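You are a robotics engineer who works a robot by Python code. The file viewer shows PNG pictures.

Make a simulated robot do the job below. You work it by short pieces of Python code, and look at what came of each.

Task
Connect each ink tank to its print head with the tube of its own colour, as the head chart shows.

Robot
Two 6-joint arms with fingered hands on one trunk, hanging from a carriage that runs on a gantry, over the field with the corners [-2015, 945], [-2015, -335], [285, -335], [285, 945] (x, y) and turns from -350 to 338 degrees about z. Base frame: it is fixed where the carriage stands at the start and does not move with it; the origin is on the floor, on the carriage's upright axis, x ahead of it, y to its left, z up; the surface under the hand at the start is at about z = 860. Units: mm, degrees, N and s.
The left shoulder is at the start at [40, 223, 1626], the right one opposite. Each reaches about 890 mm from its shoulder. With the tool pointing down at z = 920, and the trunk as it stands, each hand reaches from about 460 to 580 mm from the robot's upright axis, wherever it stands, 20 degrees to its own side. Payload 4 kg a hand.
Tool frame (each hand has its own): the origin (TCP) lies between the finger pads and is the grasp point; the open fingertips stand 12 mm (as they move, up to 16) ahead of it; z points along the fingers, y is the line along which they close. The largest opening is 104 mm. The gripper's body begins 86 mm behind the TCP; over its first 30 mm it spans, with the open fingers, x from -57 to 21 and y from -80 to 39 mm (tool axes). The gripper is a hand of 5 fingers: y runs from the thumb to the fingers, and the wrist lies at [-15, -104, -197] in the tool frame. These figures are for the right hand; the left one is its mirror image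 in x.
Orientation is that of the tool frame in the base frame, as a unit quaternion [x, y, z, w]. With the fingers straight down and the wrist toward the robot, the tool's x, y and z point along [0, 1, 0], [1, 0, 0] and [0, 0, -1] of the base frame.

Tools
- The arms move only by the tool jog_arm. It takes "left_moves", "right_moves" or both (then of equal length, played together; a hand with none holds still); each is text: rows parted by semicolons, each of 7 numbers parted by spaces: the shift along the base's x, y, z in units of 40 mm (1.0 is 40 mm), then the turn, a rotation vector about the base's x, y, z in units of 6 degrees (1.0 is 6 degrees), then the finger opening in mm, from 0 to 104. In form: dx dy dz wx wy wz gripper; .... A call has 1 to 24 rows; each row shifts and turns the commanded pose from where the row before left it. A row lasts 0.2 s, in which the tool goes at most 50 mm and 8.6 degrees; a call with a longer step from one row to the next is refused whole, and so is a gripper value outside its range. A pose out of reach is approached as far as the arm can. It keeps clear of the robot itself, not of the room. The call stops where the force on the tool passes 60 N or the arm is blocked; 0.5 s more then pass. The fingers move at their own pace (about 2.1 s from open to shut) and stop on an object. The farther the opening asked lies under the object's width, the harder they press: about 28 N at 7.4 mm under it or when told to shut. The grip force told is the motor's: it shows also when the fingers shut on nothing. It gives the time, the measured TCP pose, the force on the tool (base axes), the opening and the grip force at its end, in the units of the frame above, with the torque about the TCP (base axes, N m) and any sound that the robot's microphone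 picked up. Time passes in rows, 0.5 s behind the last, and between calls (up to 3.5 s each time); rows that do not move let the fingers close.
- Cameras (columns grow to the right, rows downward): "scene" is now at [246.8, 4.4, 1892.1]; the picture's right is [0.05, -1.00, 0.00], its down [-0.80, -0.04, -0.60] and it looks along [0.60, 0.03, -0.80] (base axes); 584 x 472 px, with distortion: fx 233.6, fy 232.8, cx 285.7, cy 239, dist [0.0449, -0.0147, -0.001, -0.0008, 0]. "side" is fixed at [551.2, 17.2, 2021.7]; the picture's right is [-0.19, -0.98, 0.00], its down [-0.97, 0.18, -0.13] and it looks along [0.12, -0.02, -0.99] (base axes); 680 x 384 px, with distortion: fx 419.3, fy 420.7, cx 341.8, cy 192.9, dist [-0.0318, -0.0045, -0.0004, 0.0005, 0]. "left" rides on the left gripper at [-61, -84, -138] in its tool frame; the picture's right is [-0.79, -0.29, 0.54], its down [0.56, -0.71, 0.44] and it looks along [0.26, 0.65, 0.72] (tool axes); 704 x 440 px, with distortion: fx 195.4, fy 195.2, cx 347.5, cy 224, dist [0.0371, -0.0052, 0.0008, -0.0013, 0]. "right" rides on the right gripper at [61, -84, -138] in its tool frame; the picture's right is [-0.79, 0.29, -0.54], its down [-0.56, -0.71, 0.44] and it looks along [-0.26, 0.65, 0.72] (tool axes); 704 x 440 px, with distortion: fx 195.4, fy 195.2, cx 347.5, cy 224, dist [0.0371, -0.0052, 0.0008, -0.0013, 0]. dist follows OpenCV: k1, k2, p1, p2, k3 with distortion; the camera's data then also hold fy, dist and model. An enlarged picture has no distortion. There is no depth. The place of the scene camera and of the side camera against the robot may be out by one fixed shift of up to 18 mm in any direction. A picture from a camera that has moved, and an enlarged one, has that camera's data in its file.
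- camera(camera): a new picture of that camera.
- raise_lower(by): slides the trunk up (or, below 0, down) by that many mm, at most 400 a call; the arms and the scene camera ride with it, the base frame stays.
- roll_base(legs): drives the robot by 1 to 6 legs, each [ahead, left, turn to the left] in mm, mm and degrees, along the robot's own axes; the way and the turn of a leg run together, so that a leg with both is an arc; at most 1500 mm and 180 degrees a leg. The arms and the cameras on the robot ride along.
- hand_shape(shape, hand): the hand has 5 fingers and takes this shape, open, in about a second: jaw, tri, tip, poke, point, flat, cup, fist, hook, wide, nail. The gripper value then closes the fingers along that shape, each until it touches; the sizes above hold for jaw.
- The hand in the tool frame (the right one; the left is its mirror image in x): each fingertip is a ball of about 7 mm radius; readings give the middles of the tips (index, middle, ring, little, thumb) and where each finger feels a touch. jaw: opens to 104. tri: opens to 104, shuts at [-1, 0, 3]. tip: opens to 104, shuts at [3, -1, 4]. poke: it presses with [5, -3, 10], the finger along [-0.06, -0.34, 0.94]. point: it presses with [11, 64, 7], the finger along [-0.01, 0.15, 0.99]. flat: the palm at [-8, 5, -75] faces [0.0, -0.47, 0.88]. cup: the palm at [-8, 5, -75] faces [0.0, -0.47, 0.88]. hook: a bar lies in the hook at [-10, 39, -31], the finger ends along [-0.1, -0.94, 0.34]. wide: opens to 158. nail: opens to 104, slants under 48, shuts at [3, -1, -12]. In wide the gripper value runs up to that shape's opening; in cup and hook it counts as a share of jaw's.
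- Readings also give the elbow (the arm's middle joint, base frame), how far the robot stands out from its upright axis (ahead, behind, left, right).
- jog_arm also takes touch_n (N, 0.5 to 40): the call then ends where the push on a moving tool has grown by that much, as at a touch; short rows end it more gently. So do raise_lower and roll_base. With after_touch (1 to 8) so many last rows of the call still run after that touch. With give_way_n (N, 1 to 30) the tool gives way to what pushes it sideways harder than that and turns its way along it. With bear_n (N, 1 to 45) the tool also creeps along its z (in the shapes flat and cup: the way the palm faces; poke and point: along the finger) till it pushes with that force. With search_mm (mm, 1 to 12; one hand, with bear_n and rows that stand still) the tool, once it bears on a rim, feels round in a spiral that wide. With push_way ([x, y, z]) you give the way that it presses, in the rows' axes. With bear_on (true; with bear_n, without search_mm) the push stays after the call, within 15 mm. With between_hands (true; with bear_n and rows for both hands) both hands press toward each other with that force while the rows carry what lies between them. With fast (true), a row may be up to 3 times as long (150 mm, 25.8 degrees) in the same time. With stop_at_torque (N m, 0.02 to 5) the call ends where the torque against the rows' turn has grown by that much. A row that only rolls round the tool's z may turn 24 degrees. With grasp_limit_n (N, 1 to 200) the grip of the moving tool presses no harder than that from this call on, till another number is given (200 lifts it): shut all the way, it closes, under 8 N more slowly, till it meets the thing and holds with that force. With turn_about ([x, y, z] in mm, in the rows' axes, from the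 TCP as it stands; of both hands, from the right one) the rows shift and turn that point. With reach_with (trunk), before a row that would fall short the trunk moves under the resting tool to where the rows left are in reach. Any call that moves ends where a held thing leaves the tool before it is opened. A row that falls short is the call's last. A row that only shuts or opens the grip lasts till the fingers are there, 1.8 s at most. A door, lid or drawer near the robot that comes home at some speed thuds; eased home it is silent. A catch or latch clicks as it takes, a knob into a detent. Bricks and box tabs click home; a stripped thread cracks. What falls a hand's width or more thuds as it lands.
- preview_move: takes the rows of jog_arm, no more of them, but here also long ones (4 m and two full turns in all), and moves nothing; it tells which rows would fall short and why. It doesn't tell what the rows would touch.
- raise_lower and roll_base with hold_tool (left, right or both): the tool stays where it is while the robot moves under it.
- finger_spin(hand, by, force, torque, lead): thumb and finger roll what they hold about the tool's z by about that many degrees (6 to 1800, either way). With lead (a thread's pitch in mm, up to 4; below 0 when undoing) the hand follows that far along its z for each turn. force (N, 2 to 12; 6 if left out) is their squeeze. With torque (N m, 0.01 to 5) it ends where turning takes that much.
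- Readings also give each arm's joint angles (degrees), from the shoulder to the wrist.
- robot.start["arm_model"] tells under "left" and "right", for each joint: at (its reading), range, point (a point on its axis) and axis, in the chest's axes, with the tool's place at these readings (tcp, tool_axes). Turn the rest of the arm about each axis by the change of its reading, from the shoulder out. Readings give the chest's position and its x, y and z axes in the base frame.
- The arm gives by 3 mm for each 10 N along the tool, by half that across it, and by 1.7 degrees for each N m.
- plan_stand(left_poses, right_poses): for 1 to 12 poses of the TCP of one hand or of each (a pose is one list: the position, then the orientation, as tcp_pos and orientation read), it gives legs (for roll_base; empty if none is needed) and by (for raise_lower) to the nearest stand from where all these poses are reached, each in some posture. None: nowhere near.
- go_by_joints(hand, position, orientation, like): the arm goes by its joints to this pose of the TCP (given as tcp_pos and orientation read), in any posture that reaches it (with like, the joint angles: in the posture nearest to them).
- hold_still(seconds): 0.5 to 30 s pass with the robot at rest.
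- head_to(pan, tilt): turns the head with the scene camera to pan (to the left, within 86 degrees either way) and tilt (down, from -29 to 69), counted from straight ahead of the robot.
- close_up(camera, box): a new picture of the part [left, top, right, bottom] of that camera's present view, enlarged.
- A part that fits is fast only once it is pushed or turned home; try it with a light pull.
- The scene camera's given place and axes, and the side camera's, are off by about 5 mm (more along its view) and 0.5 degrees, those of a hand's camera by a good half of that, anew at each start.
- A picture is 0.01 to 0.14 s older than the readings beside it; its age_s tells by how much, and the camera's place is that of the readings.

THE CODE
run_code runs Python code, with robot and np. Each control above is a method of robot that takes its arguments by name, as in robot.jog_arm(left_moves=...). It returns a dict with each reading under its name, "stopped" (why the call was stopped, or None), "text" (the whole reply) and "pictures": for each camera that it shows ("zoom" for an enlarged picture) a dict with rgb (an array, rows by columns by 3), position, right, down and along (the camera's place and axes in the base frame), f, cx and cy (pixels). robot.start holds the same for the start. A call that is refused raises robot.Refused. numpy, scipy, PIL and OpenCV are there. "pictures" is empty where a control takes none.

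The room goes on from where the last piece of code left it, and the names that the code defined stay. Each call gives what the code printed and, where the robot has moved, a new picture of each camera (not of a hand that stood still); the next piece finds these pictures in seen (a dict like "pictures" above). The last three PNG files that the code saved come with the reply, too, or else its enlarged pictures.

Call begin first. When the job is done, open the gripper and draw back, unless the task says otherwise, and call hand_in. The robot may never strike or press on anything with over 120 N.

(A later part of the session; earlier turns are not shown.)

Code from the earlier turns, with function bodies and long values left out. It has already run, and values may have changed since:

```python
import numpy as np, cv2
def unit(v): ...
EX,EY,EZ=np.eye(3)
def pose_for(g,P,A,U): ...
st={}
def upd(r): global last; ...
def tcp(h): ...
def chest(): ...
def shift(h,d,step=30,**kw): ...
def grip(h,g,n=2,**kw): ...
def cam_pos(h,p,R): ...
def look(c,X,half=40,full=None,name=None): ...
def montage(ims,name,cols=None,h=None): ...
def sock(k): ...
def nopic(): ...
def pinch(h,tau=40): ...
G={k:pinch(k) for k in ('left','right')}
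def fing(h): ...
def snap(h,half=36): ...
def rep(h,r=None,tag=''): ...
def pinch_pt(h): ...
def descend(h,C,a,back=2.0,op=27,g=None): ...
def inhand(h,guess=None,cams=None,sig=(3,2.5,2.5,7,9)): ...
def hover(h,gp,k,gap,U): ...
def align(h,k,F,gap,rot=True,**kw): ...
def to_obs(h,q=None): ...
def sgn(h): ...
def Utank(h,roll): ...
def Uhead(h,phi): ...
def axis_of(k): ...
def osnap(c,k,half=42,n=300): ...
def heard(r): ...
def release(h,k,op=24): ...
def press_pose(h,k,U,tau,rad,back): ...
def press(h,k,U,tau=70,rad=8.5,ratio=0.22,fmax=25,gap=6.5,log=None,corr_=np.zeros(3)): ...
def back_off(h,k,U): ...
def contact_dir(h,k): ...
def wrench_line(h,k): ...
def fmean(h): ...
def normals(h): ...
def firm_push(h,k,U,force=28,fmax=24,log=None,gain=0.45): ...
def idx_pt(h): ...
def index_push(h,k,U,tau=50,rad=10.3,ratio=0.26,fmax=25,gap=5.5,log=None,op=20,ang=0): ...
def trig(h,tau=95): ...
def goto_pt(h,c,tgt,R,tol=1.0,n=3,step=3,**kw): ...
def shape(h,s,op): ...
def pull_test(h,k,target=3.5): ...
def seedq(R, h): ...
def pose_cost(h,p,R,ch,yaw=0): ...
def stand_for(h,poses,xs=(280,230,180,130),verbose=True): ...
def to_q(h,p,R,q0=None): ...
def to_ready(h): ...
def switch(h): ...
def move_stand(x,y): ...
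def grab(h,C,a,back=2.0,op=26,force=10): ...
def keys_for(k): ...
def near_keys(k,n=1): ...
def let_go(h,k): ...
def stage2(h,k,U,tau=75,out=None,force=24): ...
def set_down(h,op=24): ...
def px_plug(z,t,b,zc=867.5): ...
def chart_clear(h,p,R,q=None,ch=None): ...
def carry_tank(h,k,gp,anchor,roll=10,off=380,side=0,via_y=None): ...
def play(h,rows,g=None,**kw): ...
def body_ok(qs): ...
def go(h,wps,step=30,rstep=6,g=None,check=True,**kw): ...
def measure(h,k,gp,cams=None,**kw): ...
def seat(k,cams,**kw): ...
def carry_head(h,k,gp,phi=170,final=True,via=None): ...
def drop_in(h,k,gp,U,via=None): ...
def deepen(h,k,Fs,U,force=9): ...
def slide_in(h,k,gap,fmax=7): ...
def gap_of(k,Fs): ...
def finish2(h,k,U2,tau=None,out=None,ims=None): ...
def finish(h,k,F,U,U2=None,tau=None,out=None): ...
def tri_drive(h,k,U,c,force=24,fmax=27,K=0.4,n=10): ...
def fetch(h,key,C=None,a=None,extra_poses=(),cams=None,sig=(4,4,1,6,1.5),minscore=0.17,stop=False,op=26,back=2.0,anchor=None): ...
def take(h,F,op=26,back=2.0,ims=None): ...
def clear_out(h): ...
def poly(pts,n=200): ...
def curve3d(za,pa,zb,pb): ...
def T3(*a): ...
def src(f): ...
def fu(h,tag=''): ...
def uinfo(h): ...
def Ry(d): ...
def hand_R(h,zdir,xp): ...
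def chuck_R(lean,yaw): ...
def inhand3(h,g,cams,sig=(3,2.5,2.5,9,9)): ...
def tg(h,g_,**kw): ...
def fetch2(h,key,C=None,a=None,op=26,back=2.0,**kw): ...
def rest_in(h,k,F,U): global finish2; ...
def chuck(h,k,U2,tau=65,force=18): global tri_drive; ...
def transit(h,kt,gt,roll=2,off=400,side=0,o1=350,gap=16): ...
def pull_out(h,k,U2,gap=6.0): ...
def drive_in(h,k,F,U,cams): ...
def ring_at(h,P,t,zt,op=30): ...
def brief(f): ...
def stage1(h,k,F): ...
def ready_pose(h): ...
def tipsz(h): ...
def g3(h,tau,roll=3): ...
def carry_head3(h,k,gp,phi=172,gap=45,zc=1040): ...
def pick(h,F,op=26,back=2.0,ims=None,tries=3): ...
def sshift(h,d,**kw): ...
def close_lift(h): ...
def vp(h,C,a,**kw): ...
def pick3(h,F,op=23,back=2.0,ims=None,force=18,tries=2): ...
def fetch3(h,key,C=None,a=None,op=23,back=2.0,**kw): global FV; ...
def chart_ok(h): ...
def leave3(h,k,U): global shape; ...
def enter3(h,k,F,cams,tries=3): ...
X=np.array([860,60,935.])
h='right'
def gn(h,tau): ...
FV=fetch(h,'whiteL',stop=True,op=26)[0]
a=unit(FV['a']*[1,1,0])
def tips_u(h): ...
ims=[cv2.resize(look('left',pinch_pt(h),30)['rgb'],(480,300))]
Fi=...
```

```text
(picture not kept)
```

```python
def pickn(h,F,op=26,back=2.0,force=14,ims=None,lift=True):
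    ims=list(ims or [])
    a=unit(F['a']*[1,1,0]); descend(h,F['C'],a,back=back,op=op)
    dn=[0,0,-1]
    try: grip(h,op,3,bear_n=3,push_way=dn)
    except RuntimeError as e: print('  (cut)')
    tipsz(h); ims.append(snap(h))
    p,R=tcp(h); W=(R@np.array(st[h+'_fingertips']).T).T+p
    if (W[0,2]+W[4,2])/2-F['C'][2]>3.6:
        montage(ims,'a.png',h=200); print('STOPPED: fingers stand too high'); return None,ims
    try: grip(h,0,4,bear_n=3,push_way=dn,grasp_limit_n=5)
    except RuntimeError as e: print('  (cut)'); tg(h,0,grasp_limit_n=5)
    tipsz(h)
    for dz in (8,10): sshift(h,[0,0,dz],step=8)
    tg(h,0,grasp_limit_n=force); fing(h)
    Fi=inhand(h); d=(Fi['g'][0]-tips_u(h))@G[h][2]; print('  plug beyond tips %.1f'%-d)
    ims+=Fi['ims']; montage(ims,'a.png',h=200)
    return Fi['g'],ims
sshift(h,[0,0,-19],step=2.5,touch_n=2); tg(h,26); sshift(h,[0,0,15],step=4)
G[h]=gn(h,30)
FV=vp(h,FV['C'],a)
gp,ims=pickn(h,FV,ims=FV['ims'])
if gp is not None:
    upd(robot.hold_still(seconds=12.0)); fing(h); Fi=inhand(h); print('  plug beyond tips %.1f'%-((Fi['g'][0]-tips_u(h))@G[h][2]))
z3=look('left',pinch_pt(h),45,name='c.png'); nopic()
```

```text
plug [662.29 275.59 868.1 ] dir 88.6 pitch -0.5 score [0.56, 0.53] off [ 0.65 -0.12]
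down R t 1818.6 tcp [664.1, 275.9, 856.5] F [-1.4, 0.5, 1.4] w 27.4 gf 0.0 q [ -3  23 101  38 -57  25] touch row 10 
  pinch-C [ 1.11 -0.57  1.36]
  w 27.4 gf 0.0 idx [7.6, 20.6, -12.1] thumb [1.3, -20.7, -12.4] touch None 
  tips z idx 869.1 mid 892.6 th 869.2 F [-0.8, 0.6, 3.1] touch [False, False, False, False, True] w 27.3 gf 0.0
  tips z idx 869.0 mid 899.9 th 870.2 F [-1.3, 0.9, 3.7] touch [True, False, False, False, True] w 10.7 gf 4.8
  w 8.1 gf 6.3 idx [7.3, 8.4, -12.0] thumb [0.4, -15.8, -13.3] touch [[4.7, 4.7, -12.9], [1.8, -9.4, -12.3]] []
inhand dC(a,lat,u) [1.03 3.11 0.01] yaw,pitch [6.13 5.69] score [0.47, 0.38] off [ 0.81 -0.49]
  plug beyond tips 0.2
  w 7.7 gf 6.4 idx [7.2, 9.0, -12.1] thumb [0.0, -15.9, -13.1] touch [[5.1, 3.3, -12.3], [0.7, -10.4, -11.5]] []
inhand dC(a,lat,u) [ 1.42  2.68 -0.46] yaw,pitch [5.78 5.46] score [0.46, 0.39] off [ 1.02 -0.54]
  plug beyond tips 0.5
at 1836 s; pictures: scene, right, side, a.png, c.png, n.png
```

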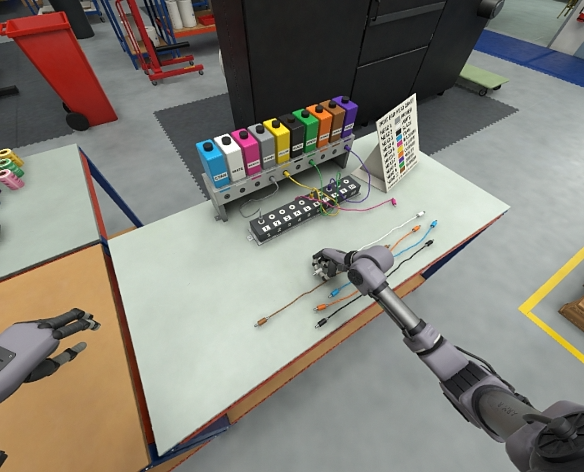

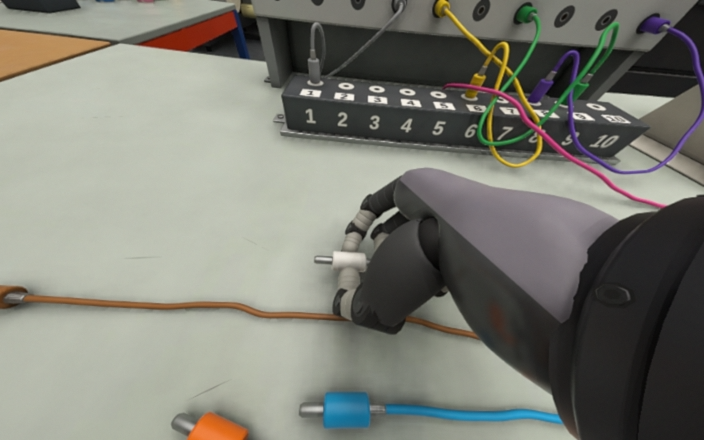

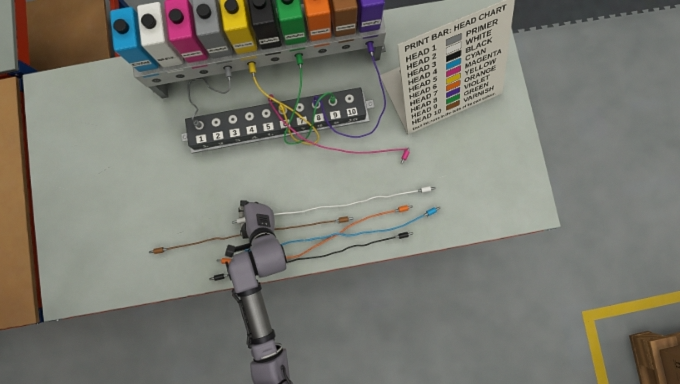

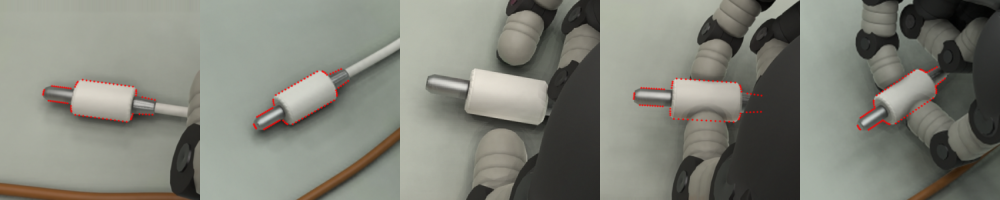

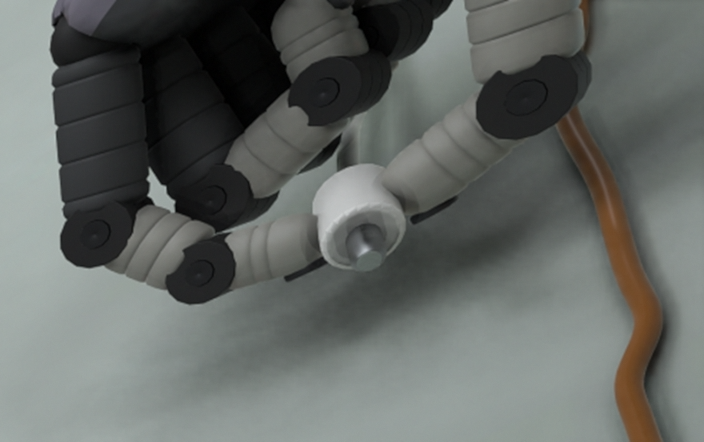

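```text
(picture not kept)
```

```python
def tank_cam(h,g,k,roll):
    p,R=hover(h,g,k,-9,Utank(h,roll)); return cam_pos(h,p,R).round(), (p+R@[-15*sgn(h),-104,-197]).round()
print('now',tank_cam(h,Fi['g'],'T2',8))
sshift(h,[0,0,-19],step=2.5,touch_n=2); tg(h,26); sshift(h,[0,0,15],step=4)
G[h]=gn(h,37)
FV=vp(h,FV['C'],a)
gp,ims=pickn(h,FV,ims=FV['ims'],force=14)
if gp is not None:
    if st[h+'_grip_force']<9: tg(h,0,grasp_limit_n=26)
    upd(robot.hold_still(seconds=3.0)); fing(h); Fi=inhand(h); gp=Fi['g']; print('  plug beyond tips %.1f'%-((gp[0]-tips_u(h))@G[h][2]))
    print('now',tank_cam(h,gp,'T2',8),tank_cam(h,gp,'T2',-8))
z3=look('left',pinch_pt(h),55,name='c.png'); nopic()
```

```text
now (array([1050.,  401., 1140.]), array([ 967.,  445., 1169.]))
plug [669.53 274.79 868.26] dir 92.2 pitch 0.1 score [0.57, 0.52] off [-0.31 -0.33]
down R t 1846.6 tcp [670.5, 276.7, 863.8] F [0.1, 0.1, 0.7] w 26.6 gf 0.0 q [  0  27  97  53 -57  20] touch row 8  
  pinch-C [ 0.42 -0.64  8.02]
  w 26.6 gf 0.0 idx [7.5, 19.3, -11.7] thumb [-0.4, -21.0, -12.4] touch None 
  tips z idx 874.8 mid 895.4 th 874.8 F [-0.1, 1.4, 2.4] touch [True, False, False, False, True] w 26.6 gf 0.1
STOPPED: fingers stand too high
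at 1848 s; pictures: scene, right, side, a.png, c.png, n.png
```

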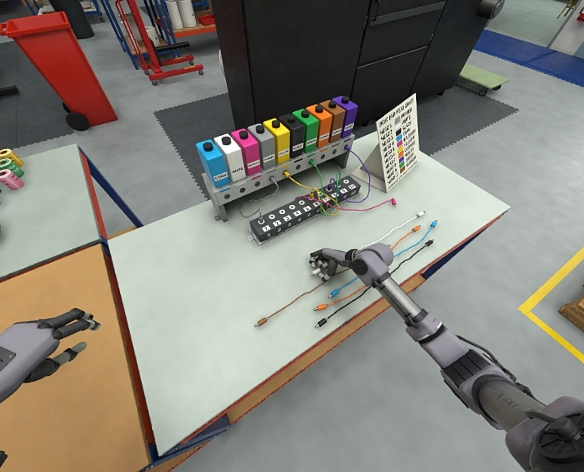

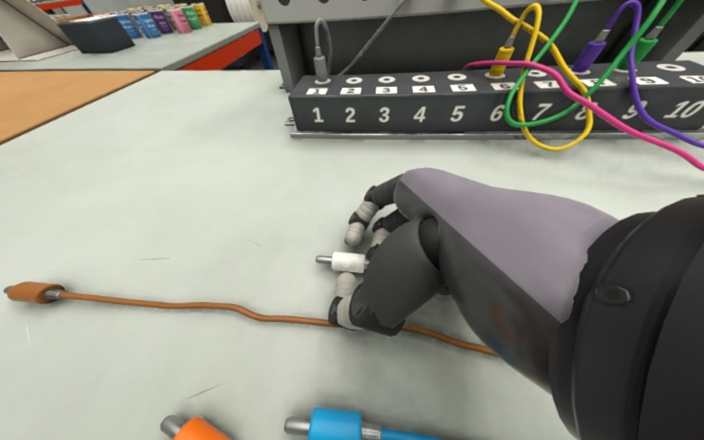

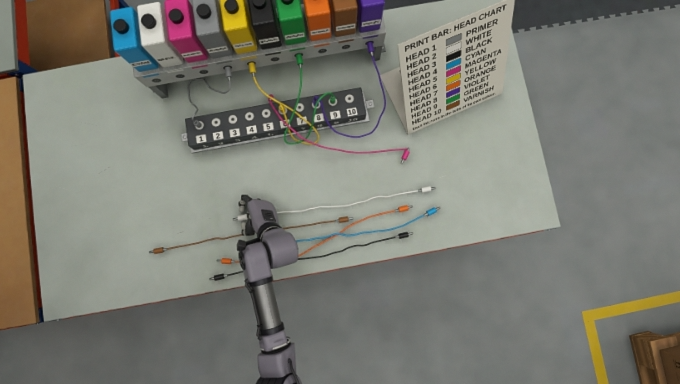

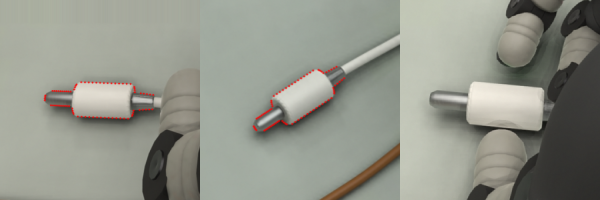

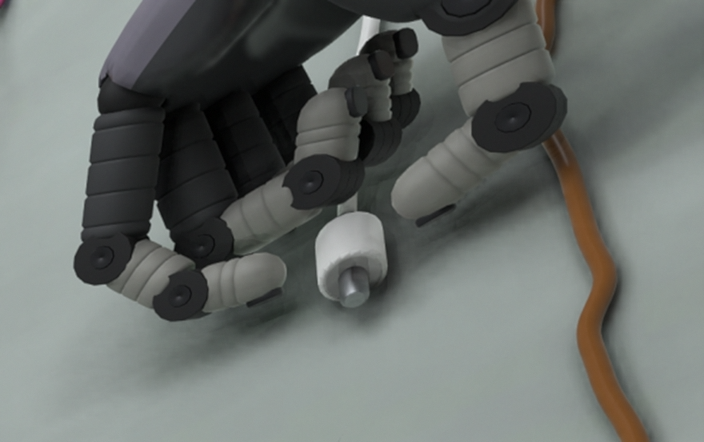

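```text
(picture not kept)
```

```python
sshift(h,[0,0,25],step=5)
for hh in ('left','right'): G[hh]=gn(hh,30)
gtyp=(np.array([4.5,2,-12.]),)+tuple(pinch('right',26)[1:])
for phi in (200,190,170,155,140,130):
    p,R=hover('right',gtyp,'H2',-9,Uhead('right',phi))
    res=[(round(float(c),1),off,None if q is None else np.round(q).astype(int).tolist()) for off in (150,220,290,360,430) for c,q in [pose_cost('right',p,R,np.array([280,295+off,1348]))]]
    print(phi,'cam',cam_pos('right',p,R).round(),sorted(res,key=lambda x:x[0])[:2])
nopic()
```

```text
200 cam [825. 175. 920.] [(0.0, 150, [27, 9, 70, 80, -65, -139]), (0.0, 220, [30, 16, 63, 89, -68, -144])]
190 cam [806. 195. 920.] [(0.0, 150, [21, 6, 79, 72, -55, -131]), (0.0, 220, [23, 15, 75, 83, -57, -135])]
170 cam [779. 245. 920.] [(0.0, 220, [14, 6, 87, 57, -38, -115]), (0.0, 290, [15, 16, 84, 71, -38, -119])]
155 cam [772. 287. 920.] [(1.1, 290, [12, 7, 87, 41, -27, -97]), (1.2, 430, [15, 27, 78, 75, -26, -114])]
140 cam [775. 329. 920.] [(5.5, 360, [13, 8, 81, 10, -16, -66]), (6.0, 430, [14, 17, 78, 27, -15, -74])]
130 cam [783. 356. 920.] [(8.4, 290, [14, -2, 70, -63, -13, -1]), (9.1, 360, [14, 5, 70, -46, -11, -10])]
at 1849 s; pictures: scene, right, side, n.png
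```

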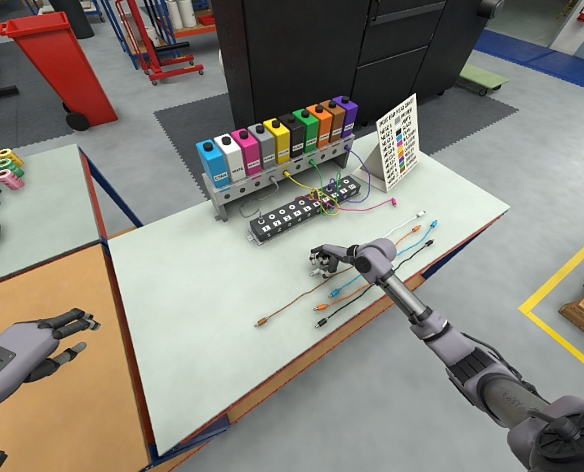

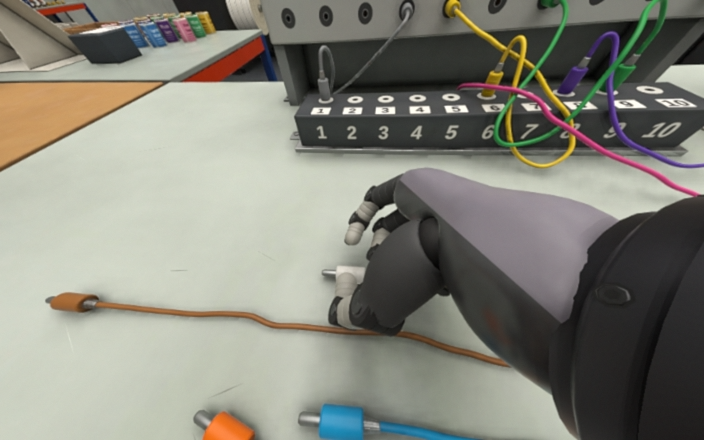

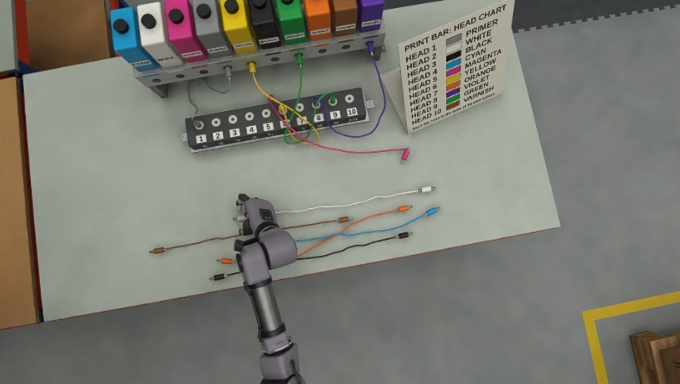

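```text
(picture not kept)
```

```python
h='right'
FV=vp(h,[669.5,274.8,867.5],EY)
print(FV['C'],FV['a'],FV['score'])
gp,ims=pickn(h,FV,ims=FV['ims'])
fing(h)
```

```text
plug [670.44 275.95 867.69] dir 91.3 pitch 0.2 score [0.6, 0.51] off [ 1.12 -0.82]
[670.44 275.95 867.69] [-0.02  1.    0.  ] [0.6, 0.51]
down R t 1854.6 tcp [671.8, 274.6, 855.0] F [-0.1, 0.9, 0.3] w 26.6 gf 0.1 q [  0  23  99  41 -59  21] touch row 11 
  pinch-C [ 0.74 -2.24  0.27]
  w 26.6 gf 0.1 idx [7.5, 19.3, -11.7] thumb [-0.4, -21.0, -12.4] touch [None, [-4.2, -14.8, -5.6]] []
  tips z idx 866.4 mid 890.6 th 866.9 F [-0.9, 0.1, 3.1] touch [False, False, False, False, True] w 26.7 gf 0.0
  tips z idx 867.0 mid 897.8 th 868.0 F [-1.1, 0.4, 3.5] touch [True, False, False, False, True] w 10.1 gf 5.4
  w 7.7 gf 6.1 idx [6.4, 7.6, -11.9] thumb [0.6, -14.1, -13.3] touch [[6.4, 3.6, -13.5], [1.4, -9.3, -11.8]] []
inhand dC(a,lat,u) [ 1.22  1.16 -1.16] yaw,pitch [3.7  6.09] score [0.48, 0.38] off [0.35 0.43]
  plug beyond tips 1.1
  w 7.7 gf 6.1 idx [6.4, 7.6, -11.9] thumb [0.6, -14.1, -13.3] touch [[6.4, 3.6, -13.5], [1.4, -9.3, -11.8]] []
at 1860 s; pictures: scene, right, side, a.png
```

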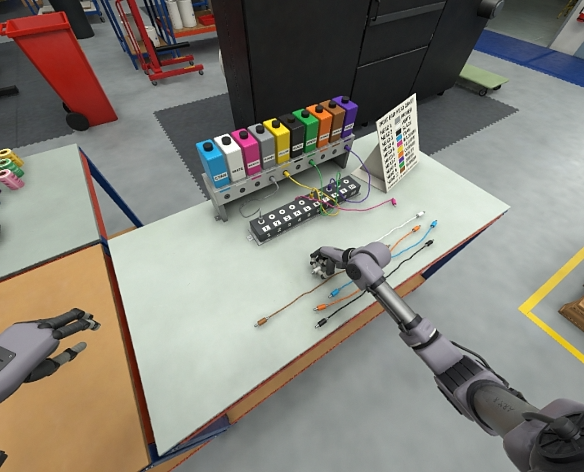

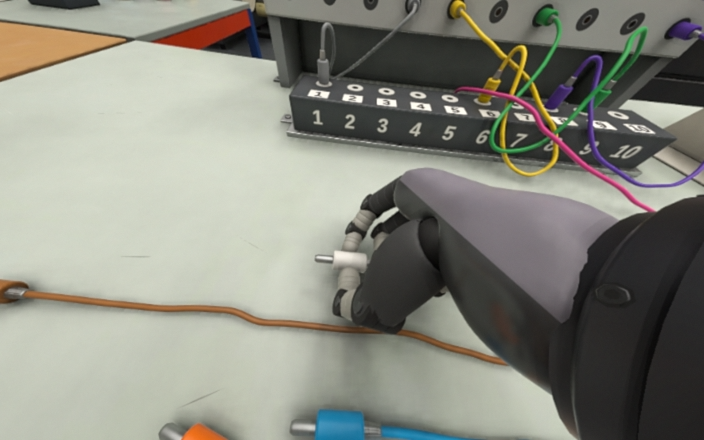

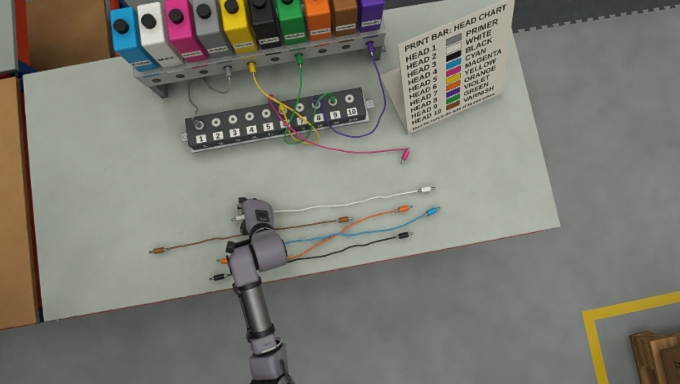

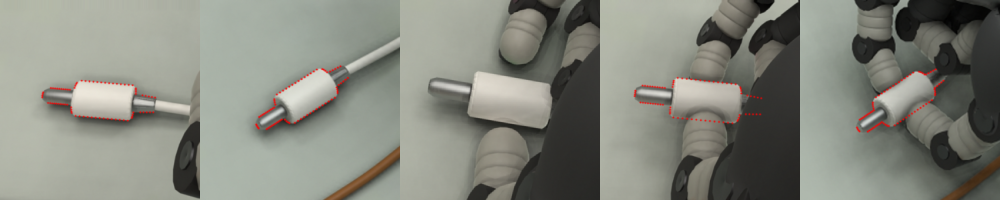

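```python
tg(h,0,grasp_limit_n=24); fing(h)
Fi=inhand(h,guess=gp); gp=Fi['g']; print(gp, 'beyond', -(gp[0]-tips_u(h))@G[h][2])
k='H2'
for phi in (185,195,200):
    U=Uhead(h,phi); S=sock(k)
    poses=[hover(h,gp,k,-10,U),pose_for(gp,[890,S[1],1040],-EZ,U)]
    print(phi,stand_for(h,poses,xs=(280,)))
    poses=[hover(h,gp,k,-10,U),pose_for(gp,[890,S[1],1040],-EZ,U),pose_for(trig(h,70),S+[0,0,25],-EZ,Uhead(h,160))]
    print(phi,stand_for(h,poses,xs=(280,)))
montage(Fi['ims'],'a.png',h=240)
```

```text
w 7.5 gf 10.6 idx [6.4, 7.6, -11.9] thumb [-1.4, -15.0, -12.7] touch [[5.4, 3.7, -13.1], [0.7, -9.4, -12.0]] []
inhand dC(a,lat,u) [ 0.76  1.23 -1.18] yaw,pitch [5.51 5.96] score [0.46, 0.37] off [0.45 0.41]
(array([  3.59,  -2.26, -11.34]), array([ 0.86, -0.31,  0.4 ]), array([ 0.41, -0.05, -0.91])) beyond 0.3978572847499253
stand 0.7 280 589 [[23, 23, 68, 100, -54, -142], [13, 32, 99, 92, -48, -115]]
185 (280, 588.6009865893363)
stand 0.7 280 588 [[23, 23, 68, 100, -54, -142], [13, 31, 99, 92, -48, -115], [35, 12, 74, 41, -81, -77]]
185 (280, 587.6271554611988)
stand 0.8 280 521 [[27, 17, 65, 95, -63, -144], [17, 23, 97, 90, -60, -118]]
195 (280, 520.5849791709877)
stand 0.8 280 519 [[27, 17, 65, 95, -63, -144], [17, 23, 97, 89, -60, -118], [34, 3, 77, 32, -81, -74]]
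195 (280, 518.9498171822997)
stand 0.8 280 522 [[31, 18, 57, 97, -70, -148], [20, 24, 92, 94, -65, -122]]
200 (280, 521.5230953516414)
stand 0.8 280 520 [[31, 17, 58, 97, -70, -148], [20, 24, 93, 94, -65, -122], [34, 3, 77, 32, -81, -74]]
200 (280, 519.5752279694021)
at 1860 s; pictures: scene, side, a.png
```

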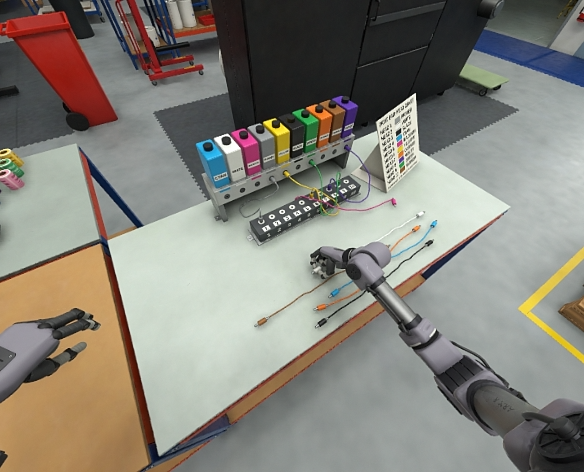

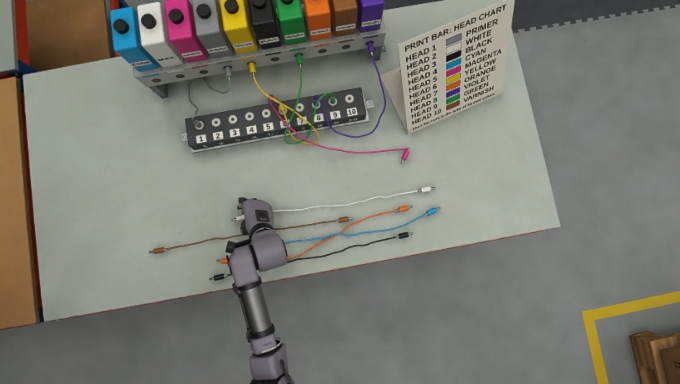

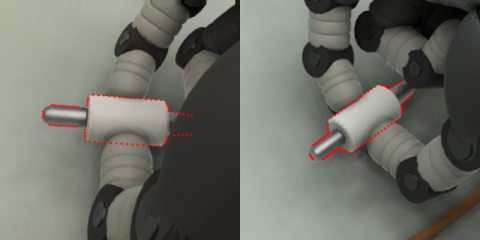

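```python
U=carry_head3(h,'H2',gp,phi=195,gap=45)
fing(h); print(chest()[0], st.get('right_joints'))
ims=[snap(h),osnap('left','H2'),osnap('side','H2'),osnap('scene','H2')]
montage(ims,'a.png',4,h=300)
```

```text
stand 0.8 280 519 [[27, 17, 65, 95, -63, -144], [34, 3, 77, 32, -81, -74], [17, 23, 97, 89, -60, -118]]
rolled [280.6, 517.7, 1347.9] [283.5, 526.4, -0.5] None []
  tips z idx 1028.2 mid 1061.6 th 1027.4 F [-0.4, 0.4, -0.5] touch [True, False, False, False, True] w 7.6 gf 10.6
above R t 1875.5 tcp [944.4, 302.1, 986.2] F [0.2, 0.3, -1.0] w 6.9 gf 11.3 q [  25   18   77   90  -63 -131]  
  tips z idx 986.4 mid 1018.6 th 988.1 F [0.2, 0.3, -1.0] touch [True, False, False, False, True] w 6.9 gf 11.3
  w 6.9 gf 11.3 idx [7.8, 8.5, -10.7] thumb [-0.9, -13.8, -13.3] touch [[4.8, 4.3, -12.3], [1.4, -9.2, -13.8]] []
[ 280.6  517.6 1347.9] None
at 1875 s; pictures: scene, right, left, side, a.png
```

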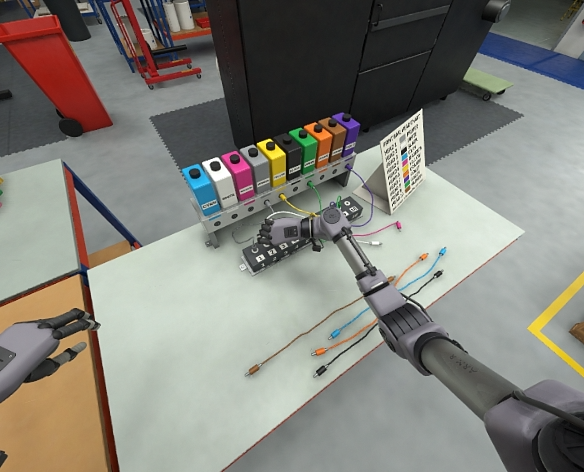

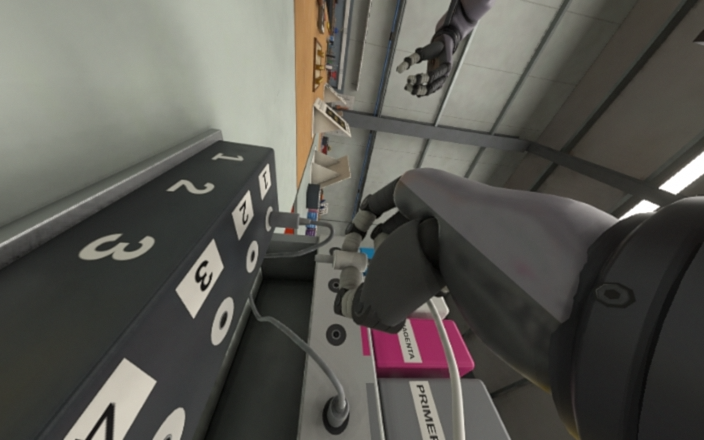

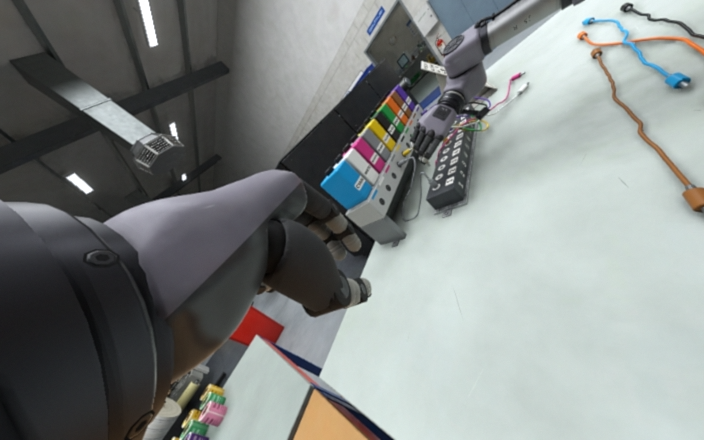

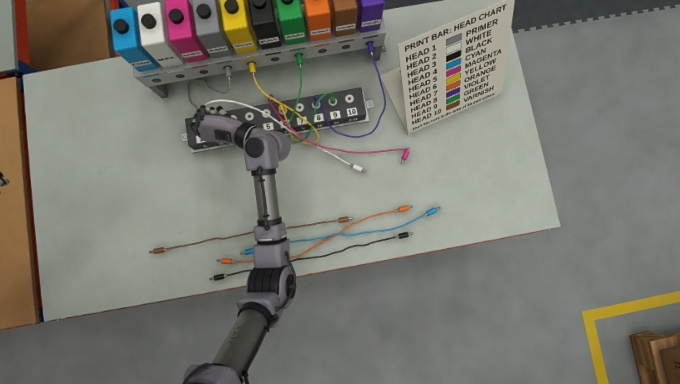

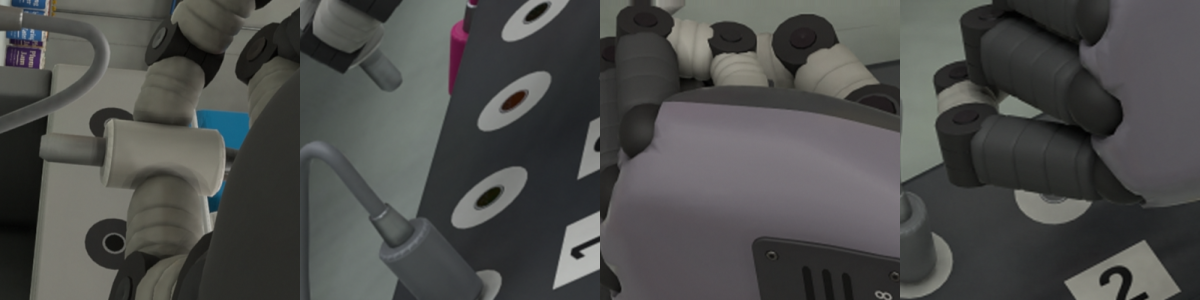

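```python
r=go(h,[hover(h,gp,'H2',18,U)],step=3,touch_n=2); rep(h,tag='hover'); fing(h)
F=measure(h,'H2',gp,cams=[h,'left'])
z1=look('left',sock('H2')+[0,10,40],85,name='b.png'); z2=look('scene',sock('H2')+[0,10,40],85,name='c.png')
montage(F['ims'],'a.png',4,h=300)
```

```text
hover R t 1878.0 tcp [945.4, 299.7, 959.1] F [0.1, 0.5, -0.4] w 7.0 gf 11.6 q [  26   17   71   93  -63 -138]  
  w 7.0 gf 11.6 idx [6.9, 8.0, -12.5] thumb [-0.2, -14.4, -12.7] touch [[6.4, 3.5, -11.8], [1.7, -9.0, -13.7]] []
[('right', [0.1, -0.6, -0.9], ['H2', 'H3']), ('left', [-0.5, 0.3, -0.8], ['H2', 'H3', 'H4'])]
meas lat [-1.9 -0.5  0. ] gap 18.0 axis [-0.18 -0.07 -0.98] ang 11.2 score [0.35, 0.15] | inhand [ 0.98 -1.15 -3.96] [ 7.17 17.08]
at 1878 s; pictures: scene, right, side, b.png, c.png, a.png
```

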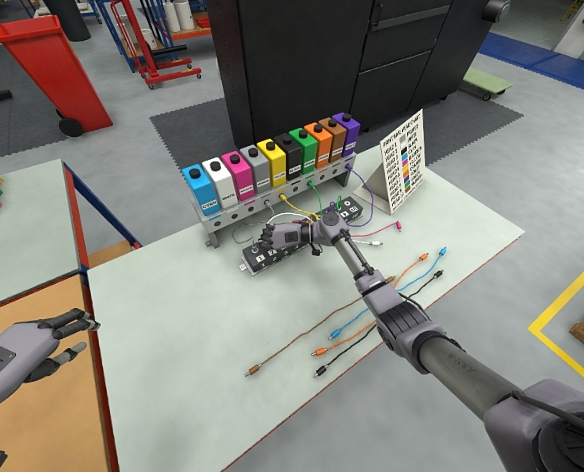

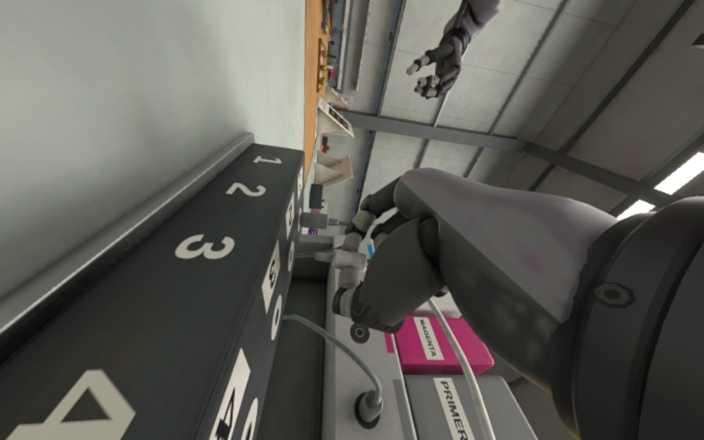

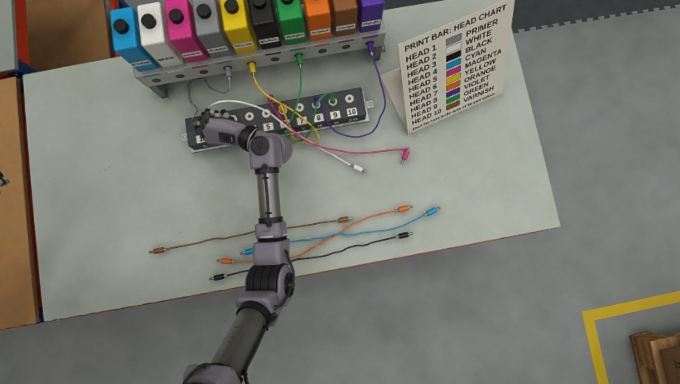

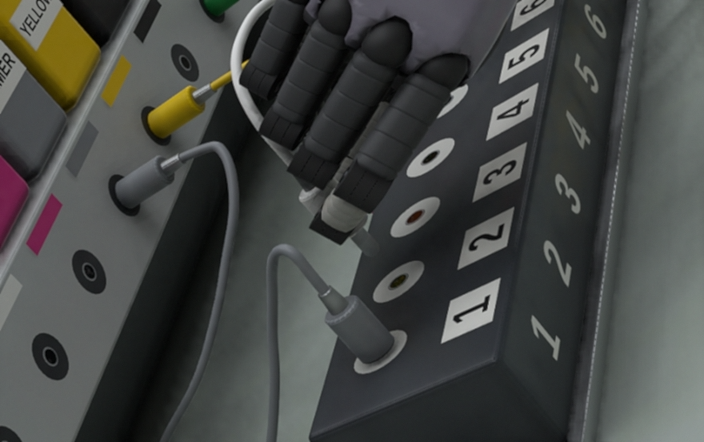

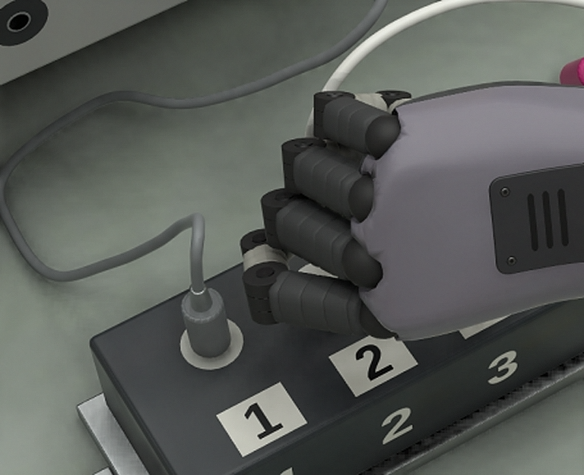

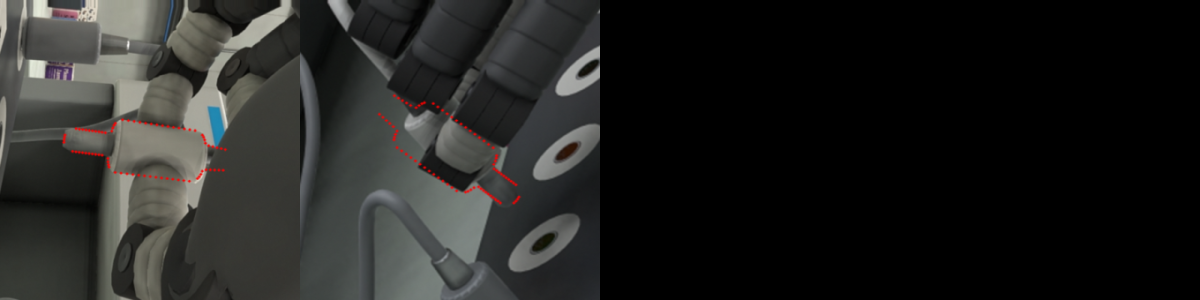

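```python
print(cam_pos('right'),cam_pos('left'))
F=measure(h,'H2',gp,cams=[h,'left'],sig=(2,1.2,0.8,1.5,8))
ims=list(F['ims'])
Fi=inhand3(h,gp,[h],sig=(2,1,0.8,1.5,8)); ims+=Fi['ims']
montage(ims,'a.png',3,h=400)
```

```text
Traceback (most recent call last):
  File "code208", line 1, in <module>
    print(cam_pos('right'),cam_pos('left'))
          ~~~~~~~^^^^^^^^^
TypeError: cam_pos() missing 2 required positional arguments: 'p' and 'R'
at 1878 s; pictures: none, as the robot has not moved
```

```python
print(cam_pos('right',*tcp('right')),cam_pos('left',*tcp('left')))
F=measure(h,'H2',gp,cams=[h,'left'],sig=(2,1.2,0.8,1.5,8))
ims=list(F['ims'])
Fi=inhand3(h,gp,[h],sig=(2,1,0.8,1.5,8)); ims+=Fi['ims']
montage(ims,'a.png',3,h=400)
```

```text
[815.13 188.84 935.41] [ 663.42  807.76 1196.02]
[('right', [0.1, -0.6, -1.0], ['H2', 'H3']), ('left', [-0.5, 0.3, -0.8], ['H2', 'H3', 'H4'])]
meas lat [-0.75  0.72  0.  ] gap 17.4 axis [-0.06  0.05 -1.  ] ang 4.4 score [0.37, 0.24] | inhand [ 0.75  0.38 -1.36] [2.21 8.47]
inhand3 [array([  3.58,  -1.48, -11.27]), array([ 0.91, -0.3 ,  0.27]), array([ 0.28, -0.01, -0.96])] [0.37] []
at 1878 s; pictures: a.png
```

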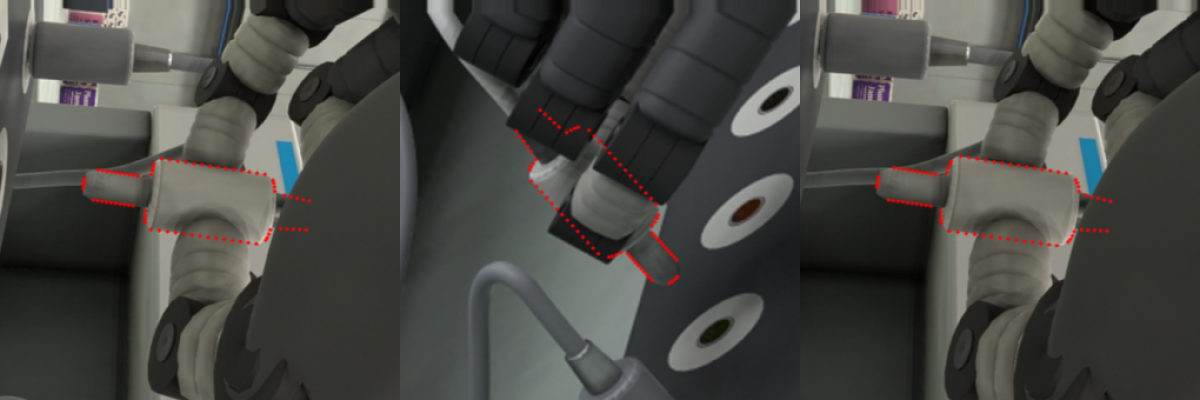

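```python
SG=(1.5,1.0,0.8,1.5,4)
def enter4(h,k,F,cams,tries=3,sg=None):
    sg=sg or SG; ims=[]
    align(h,k,F,10); F=measure(h,k,F['g'],cams=cams,sig=sg)
    for t_ in range(tries):
        for i in range(3):
            align(h,k,F,4); F=measure(h,k,F['g'],cams=cams,sig=sg)
            if np.linalg.norm(F['lat'])<0.7 and F['ang']<3: break
        ims=list(F['ims']); p0=tcp(h)[0]; g0=F['gap']
        if np.linalg.norm(F['lat'])>1.5: montage(ims,'a.png',4,h=300); raise RuntimeError('not aligned')
        r=shift(h,-EZ*(g0+4.0),step=0.8,touch_n=1.8); d=(p0-tcp(h)[0])[2]-g0; rep(h,tag='entry %.1f'%d)
        F=measure(h,k,F['g'],cams=cams,sig=sg); ims+=F['ims']; montage(ims,'a.png',4,h=300)
        dd=0.5*(d-F['gap'])
        if dd>1.7: return F,dd
    raise RuntimeError('tip not in')
F,dd=enter4(h,'H2',F,[h,'left']); print(dd); fing(h)
```

```text
[('right', [0.0, -0.1, -0.5], ['H2', 'H3']), ('left', [-0.5, 0.2, -0.8], ['H2', 'H3'])]
meas lat [0.16 0.6  0.  ] gap 10.1 axis [ 0.03  0.02 -1.  ] ang 2.1 score [0.33, 0.1] | inhand [ 1.68  1.79 -1.13] [1.22 6.88]
[('right', [0.0, 0.0, 0.0], []), ('left', [-0.4, 0.2, -0.8], ['H2'])]
meas lat [-3.49 -1.03  0.  ] gap 6.3 axis [-0.07 -0.07 -0.99] ang 5.7 score [0.38, 0.11] | inhand [0.37 0.54 0.73] [ 3.46 11.97]
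[('right', [0.0, 0.0, 0.0], []), ('left', [-0.4, 0.2, -0.8], ['H2'])]
meas lat [3.2  0.31 0.  ] gap 3.0 axis [ 0.06  0.04 -1.  ] ang 4.1 score [0.33, 0.15] | inhand [ 0.91  1.06 -1.71] [2.09 8.31]
[('right', [0.1, -0.3, 0.1], ['H3']), ('left', [-0.4, 0.2, -0.8], ['H2'])]
meas lat [ 0.25 -0.91  0.  ] gap 4.3 axis [-0.01  0.01 -1.  ] ang 0.6 score [0.35, 0.14] | inhand [ 1.53  2.97 -1.91] [1.94 8.45]
entry 3.6 R t 1885.3 tcp [944.5, 301.6, 938.3] F [-0.1, 0.4, -0.2] w 7.5 gf 12.0 q [  26   16   68   93  -62 -145] touch row 11 
[('right', [0.0, 0.0, 0.0], []), ('left', [-0.4, 0.2, -0.8], ['H2'])]
meas lat [-1.4  -0.48  0.  ] gap -2.7 axis [-0.04 -0.   -1.  ] ang 2.2 score [0.36, 0.09] | inhand [ 0.28  2.57 -0.66] [ 2.15 10.37]
3.1504800907800927
  w 7.5 gf 12.0 idx [6.9, 8.0, -12.5] thumb [-0.1, -15.0, -13.7] touch [[6.0, 4.3, -13.0], [0.4, -9.0, -13.6]] []
at 1885 s; pictures: scene, right, side, a.png
```

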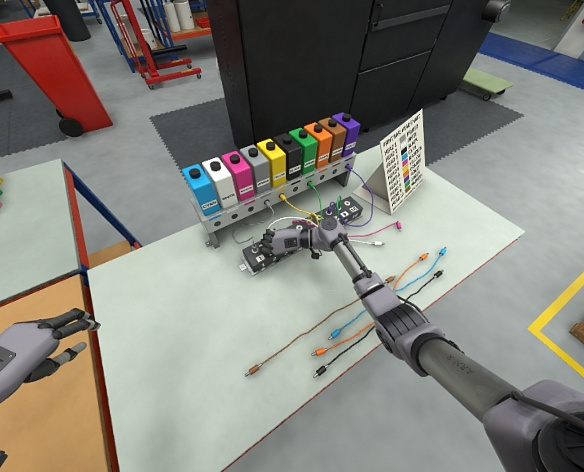

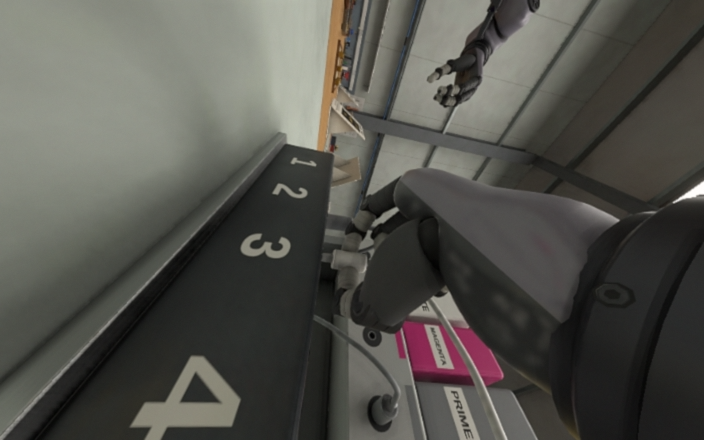

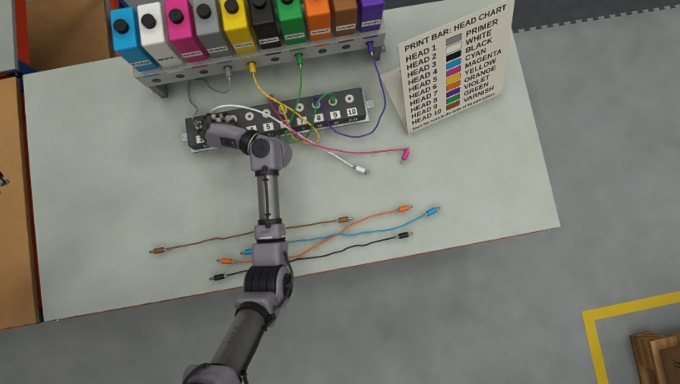

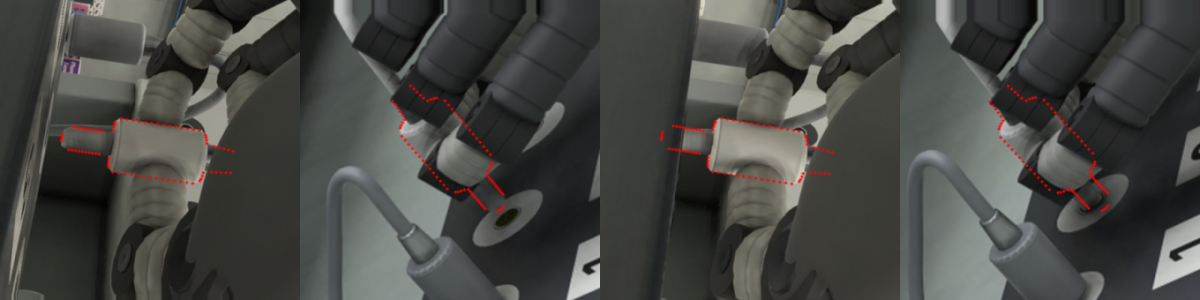

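```python
p0=tcp(h)[0]; slide_in(h,'H2',-3.2,fmax=5.5)
depth=(p0-tcp(h)[0])[2]+3.2; print('depth',depth); rep(h); fing(h)
ims=[osnap(h,'H2'),osnap('left','H2'),osnap('scene','H2')]; montage(ims,'a.png',3,h=400)
```

```text
in ['3.5:1.0N', '4.2:2.0N', '8.8:3.2N', '8.7:5.5N', '10.3:7.7N']
depth 10.299999999999908
 R t 1889.6 tcp [945.2, 300.9, 931.2] F [-1.5, 1.4, 7.7] w 7.1 gf 24.1 q [  26   16   66   94  -62 -146]  
  w 7.1 gf 24.1 idx [6.9, 8.0, -12.5] thumb [-1.8, -13.8, -13.2] touch [[5.8, 5.4, -11.8], [0.8, -9.8, -12.9]] []
at 1890 s; pictures: scene, right, side, a.png
```

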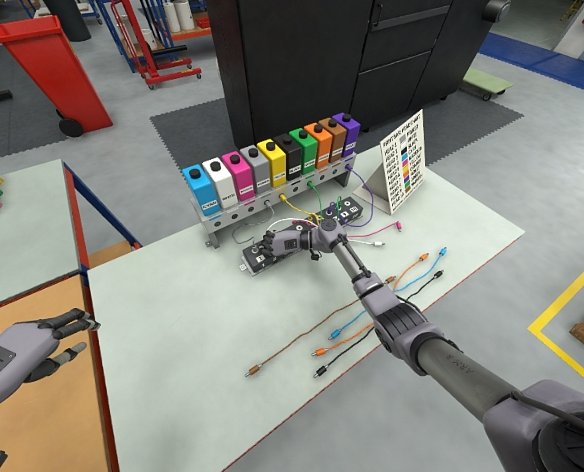

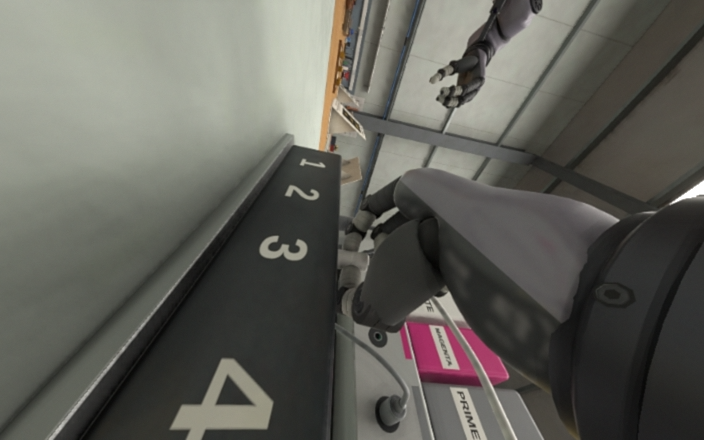

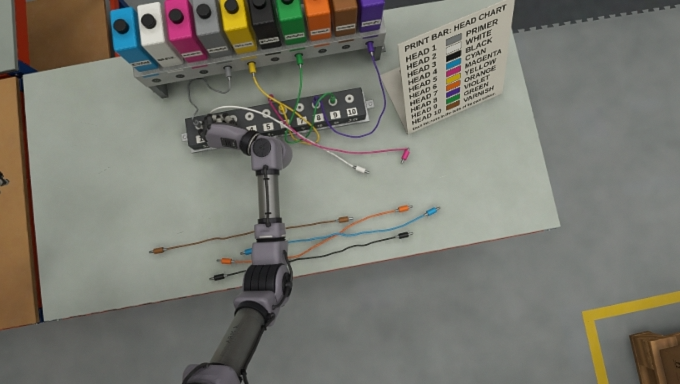

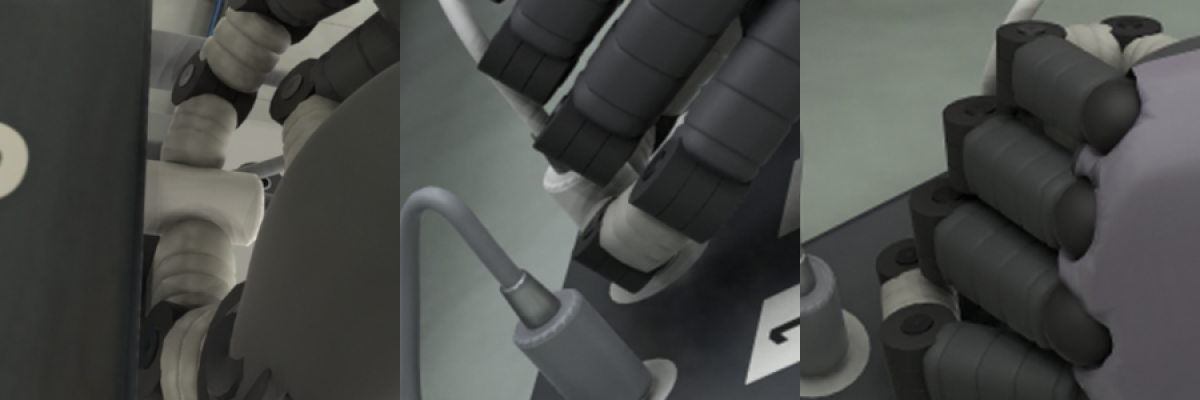

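```python
shift(h,[0,0,1.5],step=1); rep(h)
grip(h,22,3); fing(h); rep(h)
r=shift(h,U*6+[0,0,12],step=3,touch_n=3); rep(h)
r=shift(h,U*16+[0,0,12],step=4,touch_n=3); rep(h)
Fs=seat('H2',[h,'left']); montage(Fs['ims'],'a.png',3,h=400)
```

```text
R t 1890.0 tcp [945.2, 300.9, 931.2] F [-0.5, 1.2, 6.0] w 7.1 gf 23.9 q [  26   16   66   94  -62 -146]  
  w 24.1 gf 0.1 idx [7.9, 16.7, -12.4] thumb [1.5, -19.4, -12.6] touch None 
 R t 1892.5 tcp [945.0, 300.9, 931.5] F [-0.3, -0.3, -0.8] w 24.1 gf 0.1 q [  26   16   66   94  -62 -146]  
 R t 1893.9 tcp [937.7, 299.7, 943.7] F [-0.8, 0.1, -0.9] w 23.7 gf 0.0 q [  24   17   72   93  -62 -143]  
 R t 1895.3 tcp [921.9, 294.3, 954.5] F [0.4, -0.3, -0.1] w 23.7 gf 0.0 q [  20   19   78   93  -61 -139]  
H2 shoulder gap 5.1 lat [0.31 0.12 0.  ] axis [-0.01  0.   -1.  ] [0.45, 0.33]
at 1895 s; pictures: scene, right, side, a.png
```

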